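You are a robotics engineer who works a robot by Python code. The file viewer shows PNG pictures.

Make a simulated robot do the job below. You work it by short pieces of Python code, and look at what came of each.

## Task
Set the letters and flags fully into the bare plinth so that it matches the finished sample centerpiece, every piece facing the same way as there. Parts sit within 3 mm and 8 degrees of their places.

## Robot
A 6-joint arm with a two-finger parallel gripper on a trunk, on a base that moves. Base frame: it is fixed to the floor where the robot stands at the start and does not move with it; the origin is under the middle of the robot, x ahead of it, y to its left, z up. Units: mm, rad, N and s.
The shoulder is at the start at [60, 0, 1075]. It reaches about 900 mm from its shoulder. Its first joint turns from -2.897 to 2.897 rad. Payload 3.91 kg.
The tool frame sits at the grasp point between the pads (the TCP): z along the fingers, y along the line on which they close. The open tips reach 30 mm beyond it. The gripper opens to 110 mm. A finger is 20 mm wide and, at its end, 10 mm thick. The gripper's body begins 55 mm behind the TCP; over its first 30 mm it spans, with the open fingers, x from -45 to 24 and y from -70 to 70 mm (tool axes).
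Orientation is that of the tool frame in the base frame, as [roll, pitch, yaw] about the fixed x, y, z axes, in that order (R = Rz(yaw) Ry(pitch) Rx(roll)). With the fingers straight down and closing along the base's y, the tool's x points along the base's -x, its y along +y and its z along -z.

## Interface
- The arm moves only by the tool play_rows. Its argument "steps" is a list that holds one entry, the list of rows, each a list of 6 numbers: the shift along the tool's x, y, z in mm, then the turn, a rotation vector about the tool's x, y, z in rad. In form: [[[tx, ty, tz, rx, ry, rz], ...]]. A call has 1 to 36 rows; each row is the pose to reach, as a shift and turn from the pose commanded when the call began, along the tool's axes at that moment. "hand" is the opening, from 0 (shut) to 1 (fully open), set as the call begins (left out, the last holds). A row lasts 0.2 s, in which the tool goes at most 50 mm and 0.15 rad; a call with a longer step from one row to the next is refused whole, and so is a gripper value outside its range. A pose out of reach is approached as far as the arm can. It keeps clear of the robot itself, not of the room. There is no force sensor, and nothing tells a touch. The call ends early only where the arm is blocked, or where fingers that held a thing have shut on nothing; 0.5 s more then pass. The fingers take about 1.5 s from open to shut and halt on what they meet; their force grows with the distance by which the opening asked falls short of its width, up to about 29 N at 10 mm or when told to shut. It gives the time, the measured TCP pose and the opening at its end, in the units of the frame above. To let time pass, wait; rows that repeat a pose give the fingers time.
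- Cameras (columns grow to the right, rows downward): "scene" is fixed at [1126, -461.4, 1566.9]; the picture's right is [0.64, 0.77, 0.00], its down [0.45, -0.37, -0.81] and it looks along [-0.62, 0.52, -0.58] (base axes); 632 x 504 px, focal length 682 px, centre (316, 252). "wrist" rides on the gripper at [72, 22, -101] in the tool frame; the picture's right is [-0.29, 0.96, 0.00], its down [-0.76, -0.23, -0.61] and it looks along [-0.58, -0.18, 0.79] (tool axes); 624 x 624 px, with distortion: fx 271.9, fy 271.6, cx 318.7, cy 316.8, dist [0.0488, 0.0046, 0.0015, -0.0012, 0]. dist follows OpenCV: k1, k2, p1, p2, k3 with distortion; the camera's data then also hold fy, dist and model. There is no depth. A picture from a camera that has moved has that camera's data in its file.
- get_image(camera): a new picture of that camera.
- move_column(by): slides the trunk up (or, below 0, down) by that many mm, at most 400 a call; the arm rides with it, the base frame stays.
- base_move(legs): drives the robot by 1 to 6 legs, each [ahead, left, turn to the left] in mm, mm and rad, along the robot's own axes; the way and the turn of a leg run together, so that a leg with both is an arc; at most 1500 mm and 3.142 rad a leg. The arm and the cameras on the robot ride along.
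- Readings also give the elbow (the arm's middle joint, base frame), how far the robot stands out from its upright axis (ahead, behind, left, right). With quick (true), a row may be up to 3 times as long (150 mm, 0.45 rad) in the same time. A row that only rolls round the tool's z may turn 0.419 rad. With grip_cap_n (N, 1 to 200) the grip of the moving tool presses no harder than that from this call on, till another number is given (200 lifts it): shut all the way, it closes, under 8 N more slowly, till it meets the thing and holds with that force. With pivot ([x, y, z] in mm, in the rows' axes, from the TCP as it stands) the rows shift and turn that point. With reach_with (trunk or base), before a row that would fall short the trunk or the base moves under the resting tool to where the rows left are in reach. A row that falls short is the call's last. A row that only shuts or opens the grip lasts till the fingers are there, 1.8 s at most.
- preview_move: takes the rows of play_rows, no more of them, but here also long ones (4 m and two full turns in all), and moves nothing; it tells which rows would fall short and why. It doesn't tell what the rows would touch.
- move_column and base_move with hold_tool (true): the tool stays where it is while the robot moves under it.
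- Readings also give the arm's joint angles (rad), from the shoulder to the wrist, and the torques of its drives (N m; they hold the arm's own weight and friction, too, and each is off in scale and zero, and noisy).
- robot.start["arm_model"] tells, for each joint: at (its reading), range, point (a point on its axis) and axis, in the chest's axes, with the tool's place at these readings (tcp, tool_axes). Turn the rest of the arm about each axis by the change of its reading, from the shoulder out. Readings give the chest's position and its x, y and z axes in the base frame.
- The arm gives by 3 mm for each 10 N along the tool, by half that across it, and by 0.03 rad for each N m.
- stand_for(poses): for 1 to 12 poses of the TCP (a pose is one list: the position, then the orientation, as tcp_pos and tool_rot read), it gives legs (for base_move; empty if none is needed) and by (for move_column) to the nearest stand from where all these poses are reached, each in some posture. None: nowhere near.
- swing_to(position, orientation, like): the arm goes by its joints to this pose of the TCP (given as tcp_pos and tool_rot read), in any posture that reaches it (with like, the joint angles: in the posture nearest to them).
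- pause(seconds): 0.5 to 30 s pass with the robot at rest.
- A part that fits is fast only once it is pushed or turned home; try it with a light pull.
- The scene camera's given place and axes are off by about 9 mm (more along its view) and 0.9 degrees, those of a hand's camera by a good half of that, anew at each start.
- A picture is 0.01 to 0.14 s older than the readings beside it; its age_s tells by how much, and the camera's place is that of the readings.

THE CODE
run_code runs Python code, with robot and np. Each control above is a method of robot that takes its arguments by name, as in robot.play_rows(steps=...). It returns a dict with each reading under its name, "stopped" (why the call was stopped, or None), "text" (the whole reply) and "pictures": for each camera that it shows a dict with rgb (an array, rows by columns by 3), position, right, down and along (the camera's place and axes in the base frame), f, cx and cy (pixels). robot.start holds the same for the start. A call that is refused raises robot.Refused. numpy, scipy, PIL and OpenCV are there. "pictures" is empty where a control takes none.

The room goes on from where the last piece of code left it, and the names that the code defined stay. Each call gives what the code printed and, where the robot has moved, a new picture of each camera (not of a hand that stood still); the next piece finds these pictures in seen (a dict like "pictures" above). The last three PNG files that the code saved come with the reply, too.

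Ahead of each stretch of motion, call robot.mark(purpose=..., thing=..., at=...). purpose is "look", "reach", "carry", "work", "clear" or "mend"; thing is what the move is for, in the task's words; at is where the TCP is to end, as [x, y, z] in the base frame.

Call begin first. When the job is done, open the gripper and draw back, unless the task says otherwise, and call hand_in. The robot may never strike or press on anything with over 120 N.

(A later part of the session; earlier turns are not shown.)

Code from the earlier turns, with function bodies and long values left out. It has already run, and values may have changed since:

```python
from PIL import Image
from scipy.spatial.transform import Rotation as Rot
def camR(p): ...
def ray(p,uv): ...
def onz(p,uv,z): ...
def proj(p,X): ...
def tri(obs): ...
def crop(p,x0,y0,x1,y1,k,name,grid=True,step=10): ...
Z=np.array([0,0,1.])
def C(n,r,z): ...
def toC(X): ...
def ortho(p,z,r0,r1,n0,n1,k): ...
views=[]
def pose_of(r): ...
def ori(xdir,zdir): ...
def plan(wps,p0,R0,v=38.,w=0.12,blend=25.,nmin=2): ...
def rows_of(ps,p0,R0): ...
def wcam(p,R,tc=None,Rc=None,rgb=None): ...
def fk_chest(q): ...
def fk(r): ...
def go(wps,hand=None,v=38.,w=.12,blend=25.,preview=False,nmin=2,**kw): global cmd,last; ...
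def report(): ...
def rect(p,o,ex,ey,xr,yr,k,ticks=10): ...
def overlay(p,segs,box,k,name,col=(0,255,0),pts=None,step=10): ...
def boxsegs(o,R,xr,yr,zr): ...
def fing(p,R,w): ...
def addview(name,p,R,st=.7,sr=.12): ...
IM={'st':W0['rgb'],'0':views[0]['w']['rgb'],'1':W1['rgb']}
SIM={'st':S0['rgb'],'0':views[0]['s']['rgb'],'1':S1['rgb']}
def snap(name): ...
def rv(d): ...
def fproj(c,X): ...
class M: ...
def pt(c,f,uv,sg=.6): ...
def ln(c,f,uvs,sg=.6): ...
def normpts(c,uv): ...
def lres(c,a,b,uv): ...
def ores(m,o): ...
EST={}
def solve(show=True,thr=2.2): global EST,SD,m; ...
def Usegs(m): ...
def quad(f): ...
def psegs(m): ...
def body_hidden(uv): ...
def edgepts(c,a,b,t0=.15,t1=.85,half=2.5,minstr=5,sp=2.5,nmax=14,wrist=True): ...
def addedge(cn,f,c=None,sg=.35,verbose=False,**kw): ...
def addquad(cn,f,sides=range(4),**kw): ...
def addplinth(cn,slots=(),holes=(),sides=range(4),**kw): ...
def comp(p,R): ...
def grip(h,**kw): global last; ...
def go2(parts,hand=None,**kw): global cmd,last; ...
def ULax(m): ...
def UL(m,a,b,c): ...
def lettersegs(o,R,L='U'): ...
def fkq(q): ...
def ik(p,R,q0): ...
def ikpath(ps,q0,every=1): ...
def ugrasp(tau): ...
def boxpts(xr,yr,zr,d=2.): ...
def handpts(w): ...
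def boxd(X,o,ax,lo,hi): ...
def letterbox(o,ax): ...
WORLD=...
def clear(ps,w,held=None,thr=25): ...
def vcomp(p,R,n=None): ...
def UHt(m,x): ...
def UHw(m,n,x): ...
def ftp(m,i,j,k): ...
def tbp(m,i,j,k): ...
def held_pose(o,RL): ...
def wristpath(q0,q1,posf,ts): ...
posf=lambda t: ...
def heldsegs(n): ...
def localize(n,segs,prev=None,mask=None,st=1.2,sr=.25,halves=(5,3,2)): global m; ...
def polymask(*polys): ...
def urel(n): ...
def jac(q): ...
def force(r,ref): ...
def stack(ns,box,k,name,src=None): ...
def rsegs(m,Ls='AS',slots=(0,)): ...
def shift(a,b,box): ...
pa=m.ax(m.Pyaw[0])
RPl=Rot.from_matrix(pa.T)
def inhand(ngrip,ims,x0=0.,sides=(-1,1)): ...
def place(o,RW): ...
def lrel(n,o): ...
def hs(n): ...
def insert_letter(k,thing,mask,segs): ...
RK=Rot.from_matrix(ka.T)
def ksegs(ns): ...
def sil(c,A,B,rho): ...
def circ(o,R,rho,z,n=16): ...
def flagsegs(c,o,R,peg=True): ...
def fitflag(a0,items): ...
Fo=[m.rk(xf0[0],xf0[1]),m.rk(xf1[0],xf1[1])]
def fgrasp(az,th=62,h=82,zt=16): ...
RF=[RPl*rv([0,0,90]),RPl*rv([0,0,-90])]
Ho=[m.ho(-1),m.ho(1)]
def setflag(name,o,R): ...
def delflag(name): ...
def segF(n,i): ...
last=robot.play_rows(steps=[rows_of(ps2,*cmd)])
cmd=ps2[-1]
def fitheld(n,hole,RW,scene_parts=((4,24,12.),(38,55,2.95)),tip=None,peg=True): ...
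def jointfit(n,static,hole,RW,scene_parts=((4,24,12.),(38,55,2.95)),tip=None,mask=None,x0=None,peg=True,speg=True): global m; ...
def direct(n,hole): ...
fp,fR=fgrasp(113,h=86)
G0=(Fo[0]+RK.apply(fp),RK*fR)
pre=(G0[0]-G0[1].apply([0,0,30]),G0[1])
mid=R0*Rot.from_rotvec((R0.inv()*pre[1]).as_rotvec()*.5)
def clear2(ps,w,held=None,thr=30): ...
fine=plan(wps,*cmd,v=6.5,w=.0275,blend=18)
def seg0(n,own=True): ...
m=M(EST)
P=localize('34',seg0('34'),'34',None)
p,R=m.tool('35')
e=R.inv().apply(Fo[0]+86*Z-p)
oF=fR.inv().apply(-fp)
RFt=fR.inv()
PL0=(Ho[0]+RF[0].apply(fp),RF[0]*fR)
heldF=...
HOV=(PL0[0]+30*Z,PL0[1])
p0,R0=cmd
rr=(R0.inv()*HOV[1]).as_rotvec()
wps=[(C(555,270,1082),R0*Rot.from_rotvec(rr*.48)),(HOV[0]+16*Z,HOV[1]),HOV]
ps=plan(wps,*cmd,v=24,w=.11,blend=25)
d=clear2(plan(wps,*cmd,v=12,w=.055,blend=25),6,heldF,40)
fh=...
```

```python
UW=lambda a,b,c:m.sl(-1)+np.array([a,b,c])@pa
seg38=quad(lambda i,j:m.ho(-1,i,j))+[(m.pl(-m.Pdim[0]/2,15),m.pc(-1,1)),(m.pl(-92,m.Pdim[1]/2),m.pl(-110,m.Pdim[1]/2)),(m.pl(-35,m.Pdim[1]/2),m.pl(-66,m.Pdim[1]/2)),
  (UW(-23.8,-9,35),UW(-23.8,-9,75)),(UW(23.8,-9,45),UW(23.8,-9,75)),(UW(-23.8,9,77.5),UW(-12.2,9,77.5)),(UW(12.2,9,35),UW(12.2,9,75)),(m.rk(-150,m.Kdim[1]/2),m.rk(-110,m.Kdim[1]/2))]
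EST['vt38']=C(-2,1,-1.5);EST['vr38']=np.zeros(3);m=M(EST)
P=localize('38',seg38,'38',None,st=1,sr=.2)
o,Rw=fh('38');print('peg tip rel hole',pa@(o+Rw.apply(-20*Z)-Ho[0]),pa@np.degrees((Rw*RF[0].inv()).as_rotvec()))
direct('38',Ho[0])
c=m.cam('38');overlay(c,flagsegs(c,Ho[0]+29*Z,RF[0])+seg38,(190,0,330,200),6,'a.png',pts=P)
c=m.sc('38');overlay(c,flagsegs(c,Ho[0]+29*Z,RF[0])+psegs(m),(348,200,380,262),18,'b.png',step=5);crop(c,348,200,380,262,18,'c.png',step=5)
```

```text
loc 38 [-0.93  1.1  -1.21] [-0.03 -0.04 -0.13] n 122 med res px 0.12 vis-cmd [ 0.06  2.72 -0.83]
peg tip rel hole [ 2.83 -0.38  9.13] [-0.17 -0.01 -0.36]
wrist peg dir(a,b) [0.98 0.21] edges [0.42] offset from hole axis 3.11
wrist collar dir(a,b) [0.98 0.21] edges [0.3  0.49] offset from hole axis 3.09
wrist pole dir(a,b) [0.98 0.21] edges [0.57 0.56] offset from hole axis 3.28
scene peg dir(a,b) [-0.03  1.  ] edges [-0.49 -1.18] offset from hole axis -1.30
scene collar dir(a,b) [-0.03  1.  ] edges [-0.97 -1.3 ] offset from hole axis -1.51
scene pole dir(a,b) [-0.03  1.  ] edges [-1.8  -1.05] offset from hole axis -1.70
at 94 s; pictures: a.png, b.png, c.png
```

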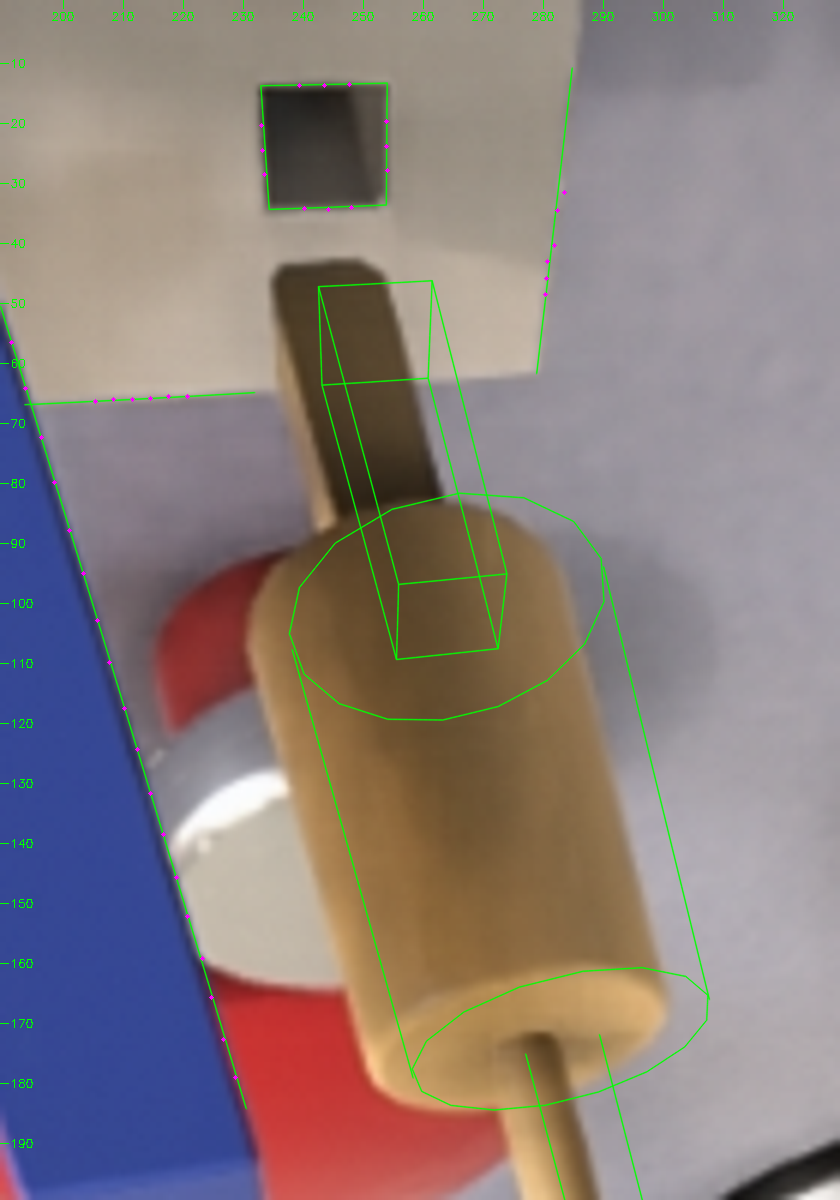

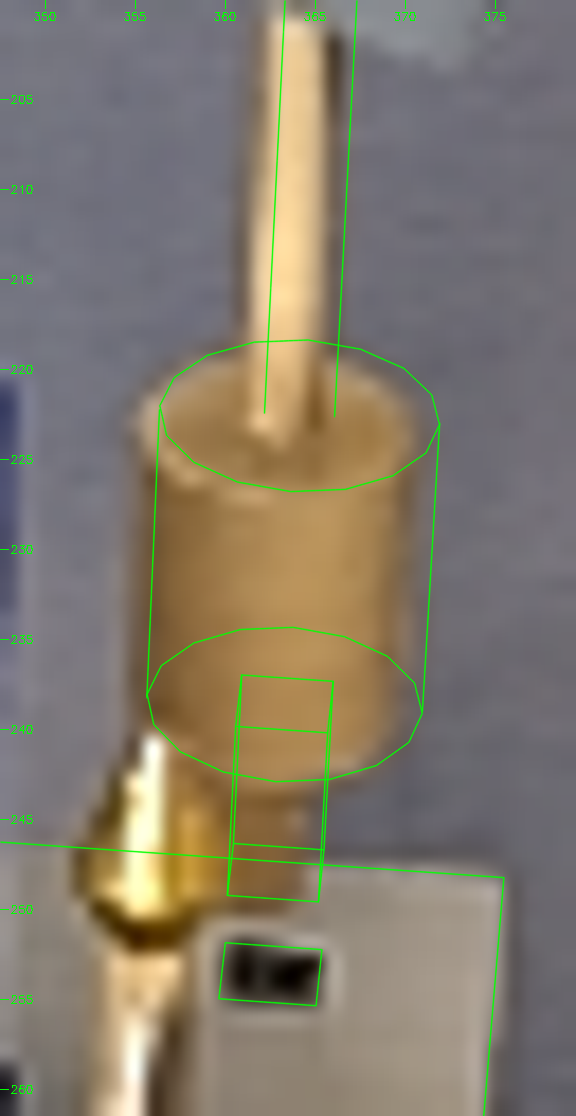

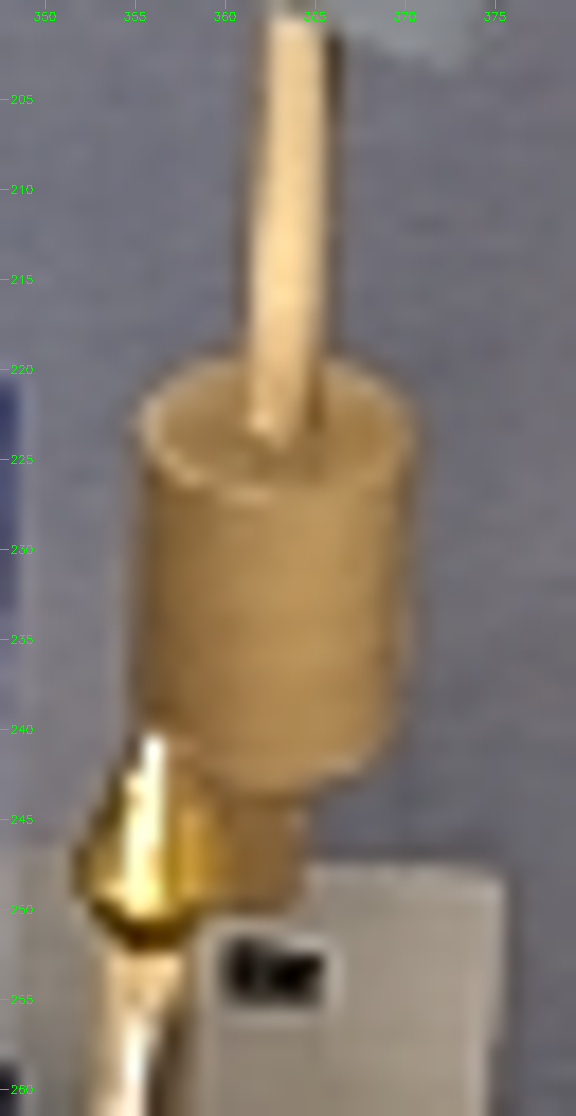

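```python
p0,R0=cmd
go([(p0-3.4*pa[0]+1.25*pa[1]-5.5*Z,R0)],v=3)
v=snap('mouthF0')
P=localize('39',seg38,'38',polymask([(231,39),(257,38),(268,85),(240,90)]),st=1,sr=.15)
o,Rw=fh('39');print('peg tip rel hole',pa@(o+Rw.apply(-20*Z)-Ho[0]),pa@np.degrees((Rw*RF[0].inv()).as_rotvec()))
direct('39',Ho[0])
c=m.cam('39');overlay(c,flagsegs(c,Ho[0]+23.5*Z,RF[0])+seg38,(200,0,310,130),8,'a.png',pts=P)
c=m.sc('39');overlay(c,flagsegs(c,Ho[0]+23.5*Z,RF[0])+psegs(m),(348,200,380,262),16,'b.png',step=5)
```

```text
rows 4
stopped None t 94.8 cmd(n,r,z) [ 480.66  193.74 1056.02] width 4.7 trunk [-515.0, 75.0]
  read-cmd [0.45 1.52 0.58] [-0.04 -0.18 -0.27]  fk-cmd [0.94 0.87 0.6 ] [ 0.04 -0.17 -0.31]
  q [-0.529, 0.361, 0.0, 2.063, 0.211, -0.368, -0.155] tq [-0.14, -9.69, -0.14, -6.05, -0.03, -1.08, -0.06]
view 39 mouthF0  cam-cmd [-0.21  0.21  2.63]
loc 39 [-1.1   1.52 -1.01] [-0.08 -0.01 -0.14] n 115 med res px 0.11 vis-cmd [-0.15  2.39 -0.42]
peg tip rel hole [-0.86  0.66  4.04] [-0.18 -0.03 -0.44]
wrist peg dir(a,b) [0.98 0.21] edges [0.44] offset from hole axis -0.26
wrist collar dir(a,b) [0.98 0.21] edges [0.32 0.61] offset from hole axis -0.23
wrist pole dir(a,b) [0.98 0.21] edges [0.58 0.57] offset from hole axis -0.12
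scene peg dir(a,b) [-0.03  1.  ] edges [-0.49 -1.59] offset from hole axis -0.33
scene collar dir(a,b) [-0.03  1.  ] edges [-1.51 -1.24] offset from hole axis -0.57
scene pole dir(a,b) [-0.03  1.  ] edges [-2.1  -1.02] offset from hole axis -0.65
at 95 s; pictures: scene, wrist, a.png, b.png
```

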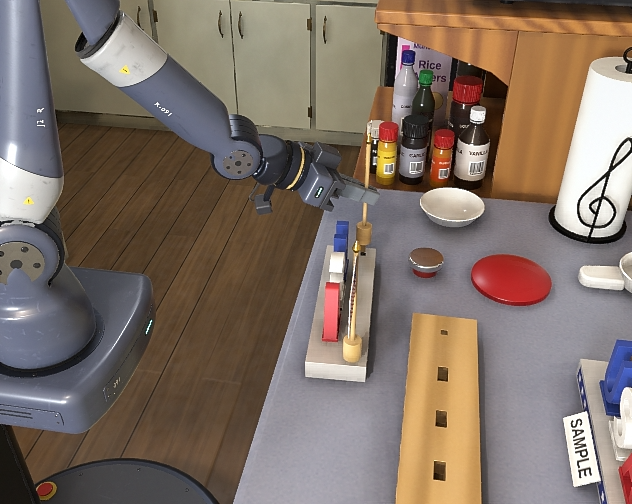

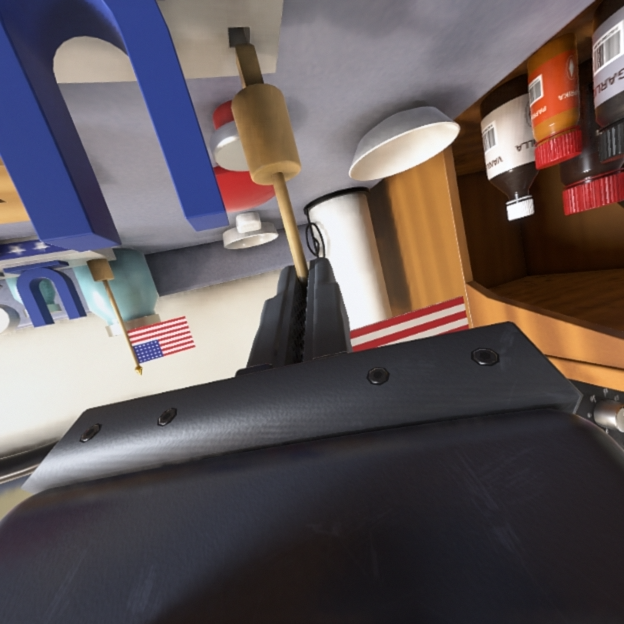

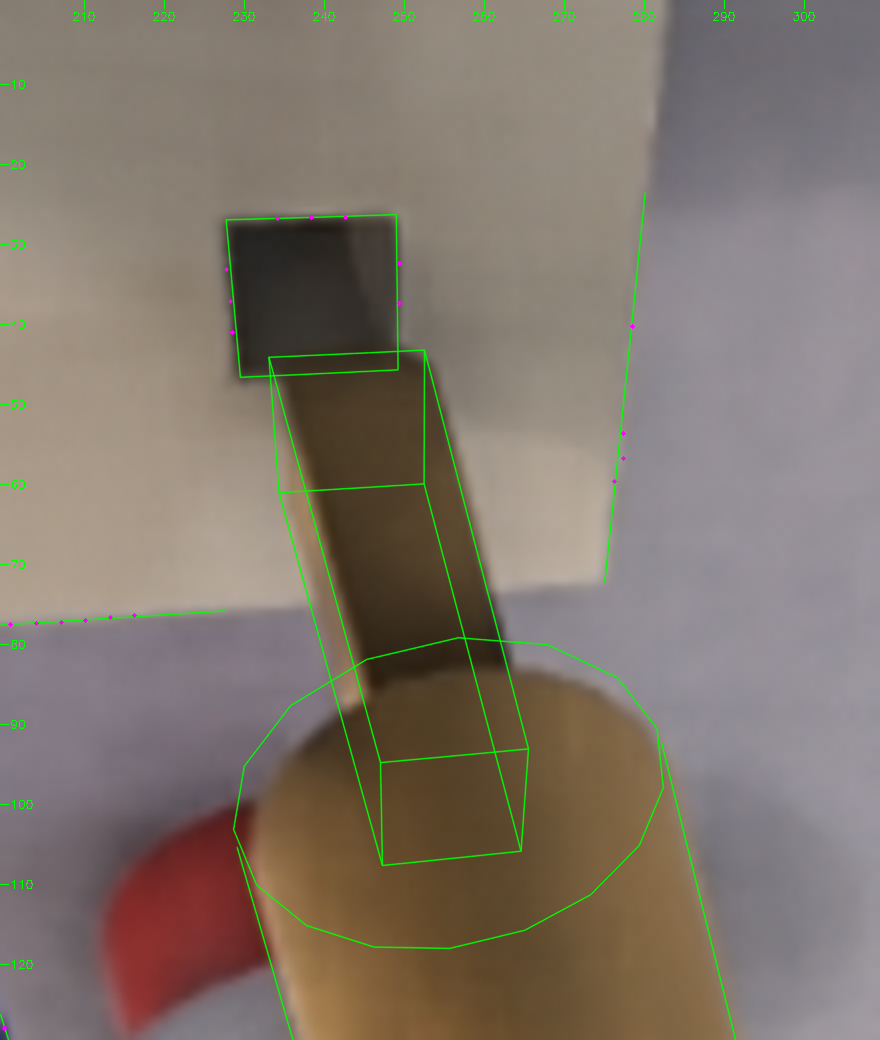

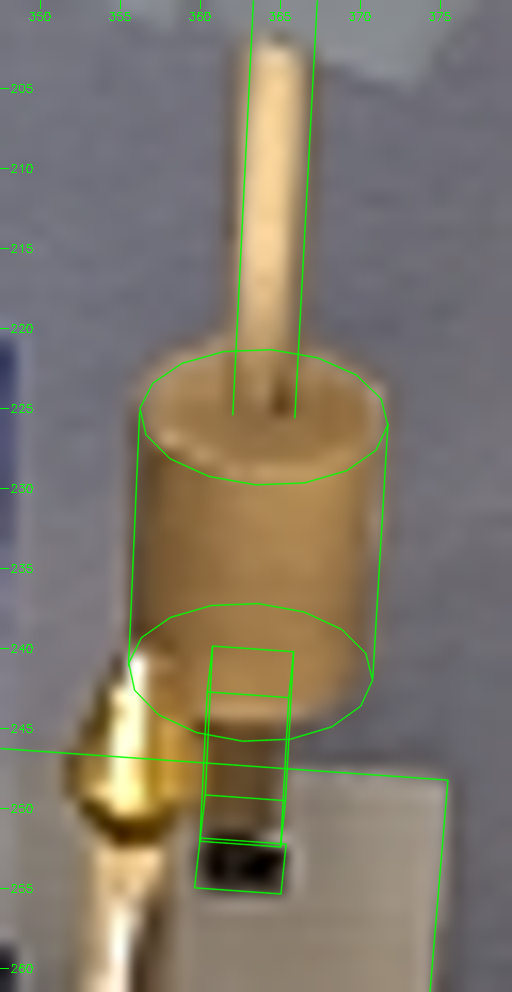

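```python
p0,R0=cmd;p1=p0+0.1*pa[0]+0.15*pa[1]
robot.mark(purpose="work",thing="left flag",at=(p1-26.5*Z).round().tolist())
go([(p1-9.5*Z,R0)],v=3.5)
v=snap('enterF0');f=force(last,views[39]['r']);print('force',f)
if f[2]<3.5:
    go([(p1-26.5*Z,R0)],v=4.5)
    v=snap('inF0');print('force',force(last,views[39]['r']))
ns=[str(i) for i in range(39,len(views))]
stack(ns,(205,0,315,200),4,'a.png')
c=m.sc(ns[-1]);overlay(c,flagsegs(c,Ho[0],RF[0],0),(335,130,390,275),8,'c.png')
```

```text
rows 5
stopped None t 95.9 cmd(n,r,z) [ 480.82  193.83 1046.52] width 4.7 trunk [-515.0, 75.0]
  read-cmd [ 1.05  2.07 -0.82] [-0.04 -0.18 -0.27]  fk-cmd [1.39 1.94 0.02] [-0.06 -0.24 -0.32]
  q [-0.525, 0.389, 0.0, 2.07, 0.187, -0.4, -0.133] tq [0.28, -10.56, -0.12, -5.95, -0.12, -1.0, 0.01]
view 40 enterF0  cam-cmd [ 1.14  1.12 -0.67]
force [ 1.51 -1.3  -1.06]
rows 6
stopped None t 97.3 cmd(n,r,z) [ 480.82  193.83 1029.52] width 4.7 trunk [-515.0, 75.0]
  read-cmd [-0.07  0.47  1.38] [ 0.06  0.03 -0.27]  fk-cmd [1.24 1.36 2.22] [ 0.16  0.15 -0.32]
  q [-0.527, 0.436, 0.0, 2.082, 0.166, -0.466, -0.108] tq [0.0, -6.77, -0.07, -2.72, 0.07, 0.32, -0.1]
view 41 inF0  cam-cmd [-0.47  1.47  2.63]
force [ 2.76 -1.78  5.99]
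at 97 s; pictures: scene, wrist, a.png, c.png
```

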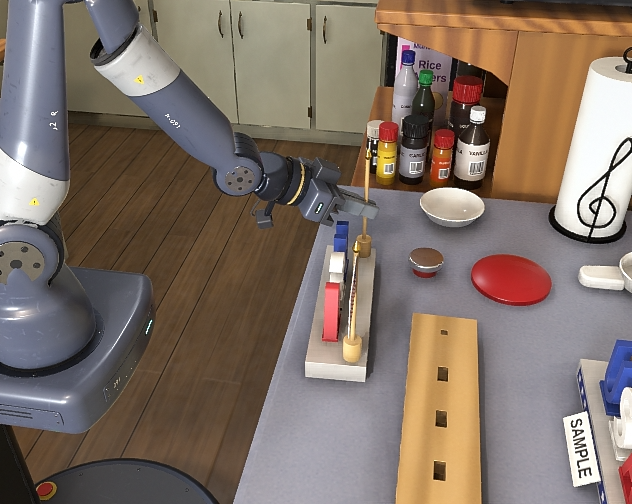

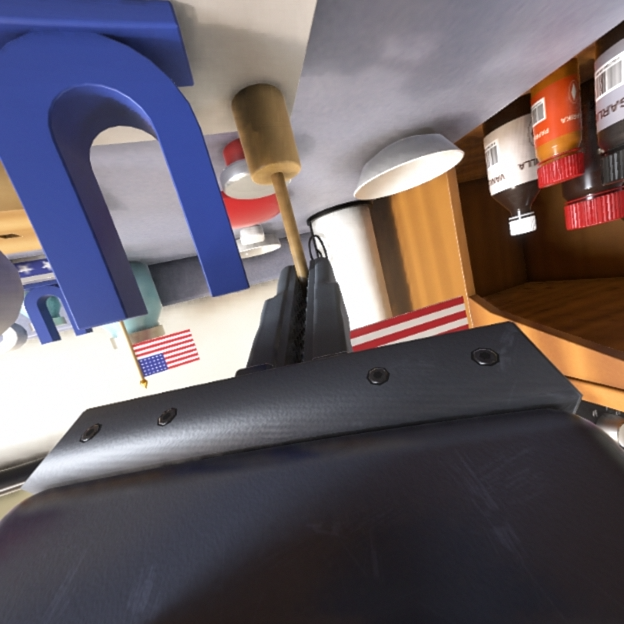

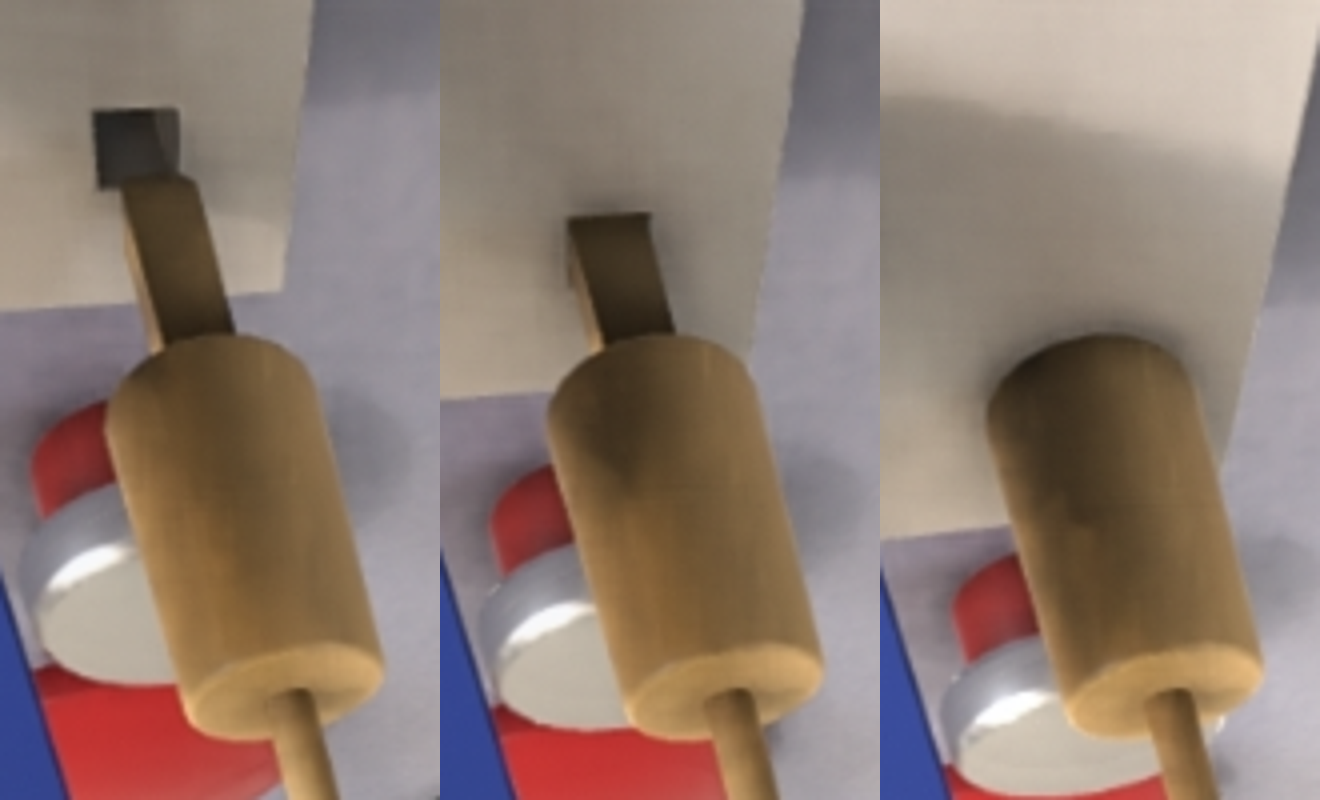

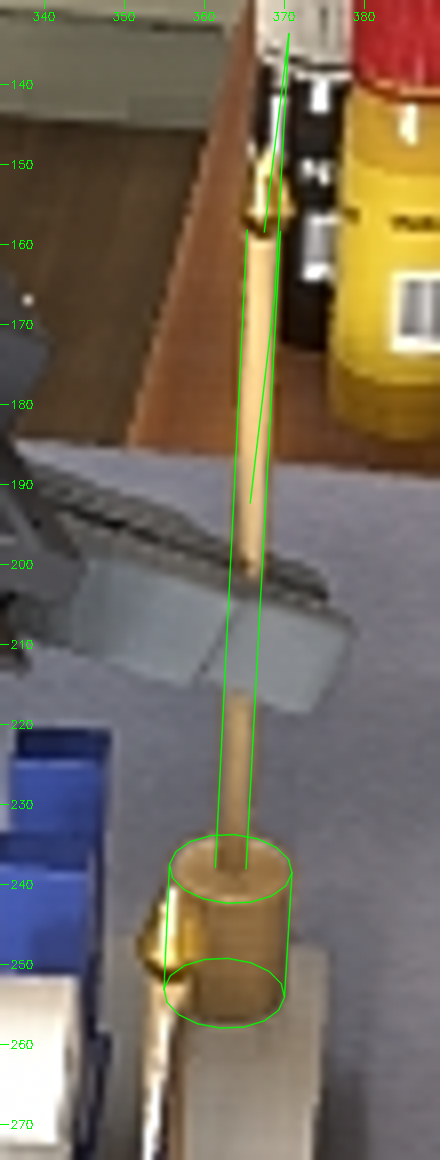

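```python
setflag('f0',Ho[0],RF[0])
p0,R0=cmd
END=(C(375,285,1072),RPl*fgrasp(186,th=60)[1])
w1=[(p0-R0.apply([0,0,52])+8*Z,R0)]
d1=clear2(plan(w1,*cmd,v=6),24);d2=clear2(plan([END],*w1[0],v=8,w=.04),110)
ikpath(plan(w1+[END],*cmd,v=24),last['joint angles'],2)
c=m.wc(*END);print(fproj(c,[m.pc(-1,-1,1),m.pc(1,-1,1),Ho[0]+170*Z,Ho[1]+170*Z]).round())
if d1>7 and d2>12:
    robot.mark(purpose="clear",thing="left flag",at=END[0].round().tolist())
    grip(0.22)
    go(w1,v=24)
    go([END],hand=1.0,v=26,w=.1)
    v=snap('end')
    c=m.cam('42');Image.fromarray(rect(c,m.pl(0,-21),pa[0],Z,(-220,220),(-50,200),3,0)).save('a.png')
```

```text
{('fing', 'U'): (10.2, 0), ('fing', 'f0'): (5.6, 4), ('fing', 'f0c'): (10.4, 5), ('body', 'U'): (18.4, 0), ('body', 'S'): (18.1, 0)}
{('fing', 'U'): (23.8, 1), ('fing', 'S'): (25.1, 3)}
0 [ 477.  196. 1033.] [-0.53  0.42  0.    2.1   0.17 -0.46 -0.11] dq 0.01 
2 [ 449.  210. 1054.] [-0.54  0.29  0.    2.18  0.22 -0.42 -0.15] dq 0.07 
4 [ 419.  237. 1065.] [-0.58  0.17  0.    2.27  0.53 -0.41 -0.38] dq 0.19 
6 [ 390.  269. 1070.] [-0.64  0.06  0.    2.35  0.95 -0.46 -0.67] dq 0.21 
8 [ 375.  285. 1072.] [-0.68 -0.    0.    2.39  1.14 -0.5  -0.81] dq 0.05 
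[[427. -33.]
 [-15. 104.]
 [424. 311.]
 [178. 371.]]
at 97 s; pictures: none, as the robot has not moved
```

```python
END=(C(365,300,1062),RPl*fgrasp(184,th=58)[1])
d2=clear2(plan([END],*w1[0],v=8,w=.04),110);ikpath(plan(w1+[END],*cmd,v=24),last['joint angles'],3)
if d2>12:
    robot.mark(purpose="clear",thing="left flag",at=END[0].round().tolist())
    grip(0.22)
    go(w1,v=24)
    go([END],hand=1.0,v=26,w=.1)
    v=snap('end')
    c=m.cam('42');Image.fromarray(rect(c,m.pl(0,-21),pa[0],Z,(-220,220),(-50,200),3,0)).save('a.png')
    c=m.sc('42');overlay(c,flagsegs(c,Ho[0],RF[0],0)+flagsegs(c,Ho[1],RF[1],0)+sum([lettersegs(m.sl(k),RPl,'S')[:12] for k in(-1,0,1)],[])+quad(m.pc),(295,125,395,390),5,'b.png')
    Image.fromarray(np.clip(np.abs(SIM['42'].astype(int)-SIM['0']).max(2)*4,0,255).astype(np.uint8)).save('c.png')
```

```text
{('fing', 'U'): (22.8, 2), ('fing', 'S'): (22.4, 5)}
0 [ 477.  196. 1033.] [-0.53  0.42  0.    2.1   0.17 -0.46 -0.11] dq 0.01 
3 [ 435.  221. 1060.] [-0.55  0.24  0.    2.22  0.31 -0.4  -0.22] dq 0.10 
6 [ 393.  268. 1062.] [-0.61  0.08  0.    2.35  0.85 -0.43 -0.6 ] dq 0.18 
9 [ 365.  300. 1062.] [-0.66 -0.02  0.    2.42  1.2  -0.49 -0.84] dq 0.04 
stopped None t 98.1 cmd(n,r,z) [ 480.82  193.83 1029.52] width 23.5 trunk [-515.0, 75.0]
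  read-cmd [ 1.76  0.31 -1.12] [ 0.04  0.04 -0.14]  fk-cmd [1.95 1.87 0.17] [ 0.14  0.17 -0.37]
  q [-0.525, 0.443, 0.0, 2.082, 0.162, -0.473, -0.105] tq [-0.06, -11.31, 0.01, -5.08, -0.04, -0.96, -0.03]
rows 4
stopped None t 99.9 cmd(n,r,z) [ 439.48  213.8  1061.93] width 23.5 trunk [-515.0, 75.0]
  read-cmd [ 2.57  2.12 -0.23] [ 0.01  0.05 -0.43]  fk-cmd [ 2.31  1.69 -0.62] [ 0.06  0.1  -0.28]
  q [-0.538, 0.253, 0.0, 2.196, 0.218, -0.398, -0.157] tq [0.27, -7.65, -0.21, -5.46, -0.15, -1.0, 0.01]
rows 7
stopped None t 101.7 cmd(n,r,z) [ 365.  300. 1062.] width 109.6 trunk [-515.0, 75.0]
  read-cmd [0.48 2.18 0.5 ] [ 0.02 -0.25  0.05]  fk-cmd [ 1.62  1.78 -1.16] [-0.   -0.28 -0.01]
  q [-0.648, -0.019, 0.0, 2.419, 1.18, -0.482, -0.831] tq [-0.44, -3.13, -0.09, -5.56, -0.36, -0.71, -0.06]
view 42 end  cam-cmd [0.75 1.47 0.14]
at 102 s; pictures: scene, wrist, a.png, b.png, c.png
```

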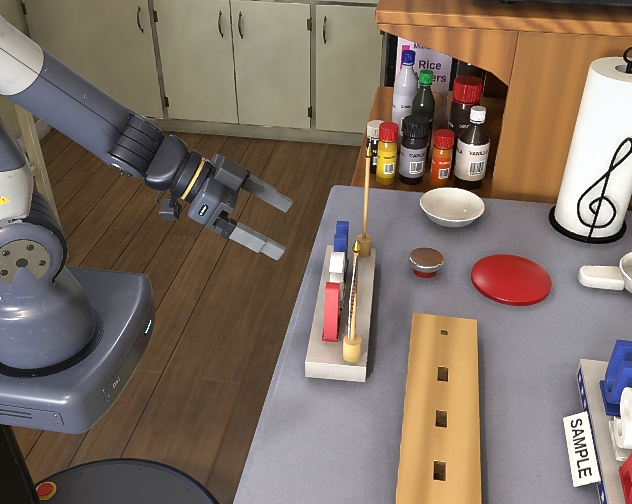

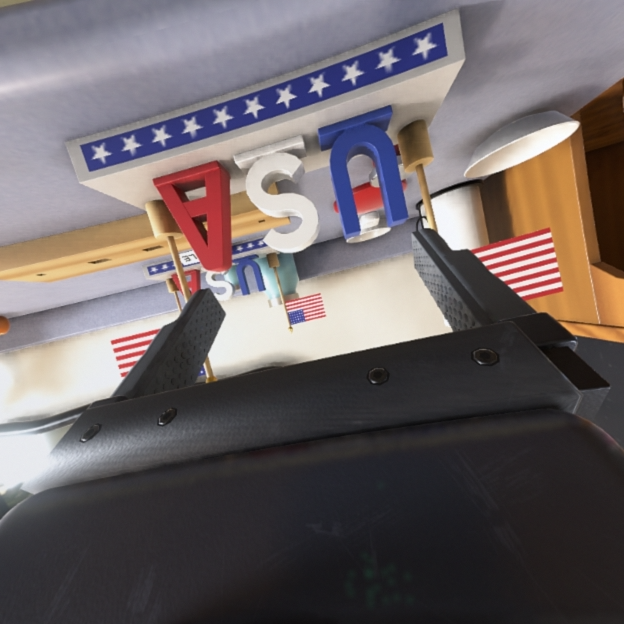

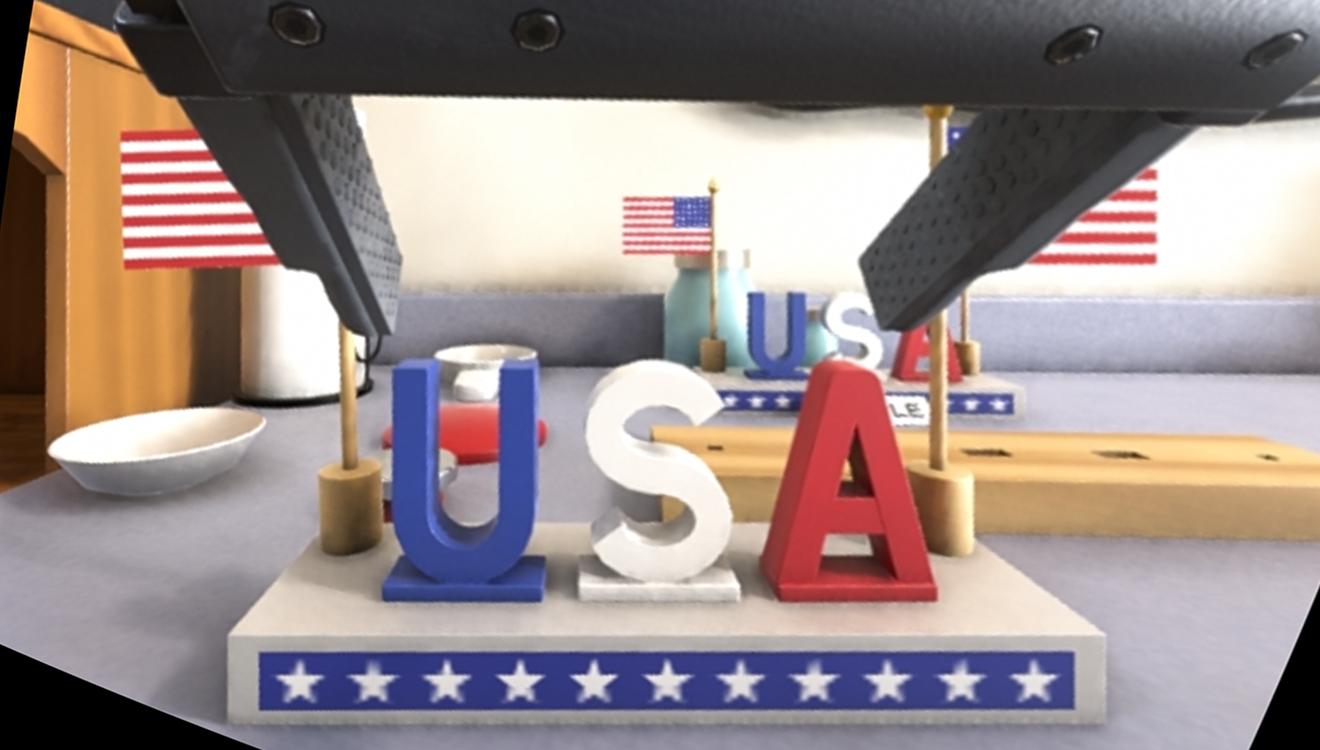

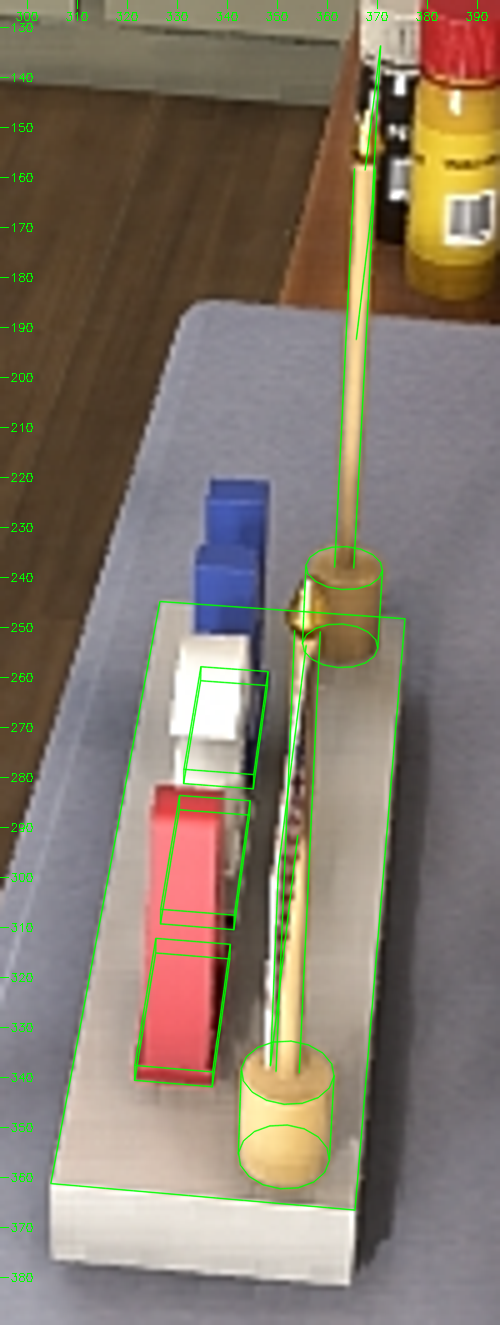

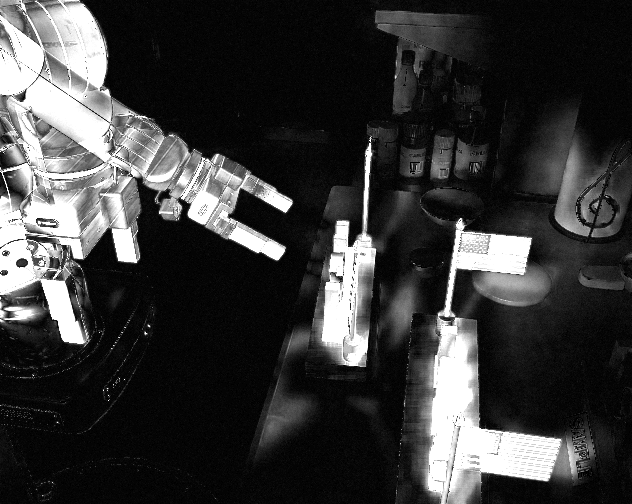

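Request:
hand_in()

```text
Handed in.
```

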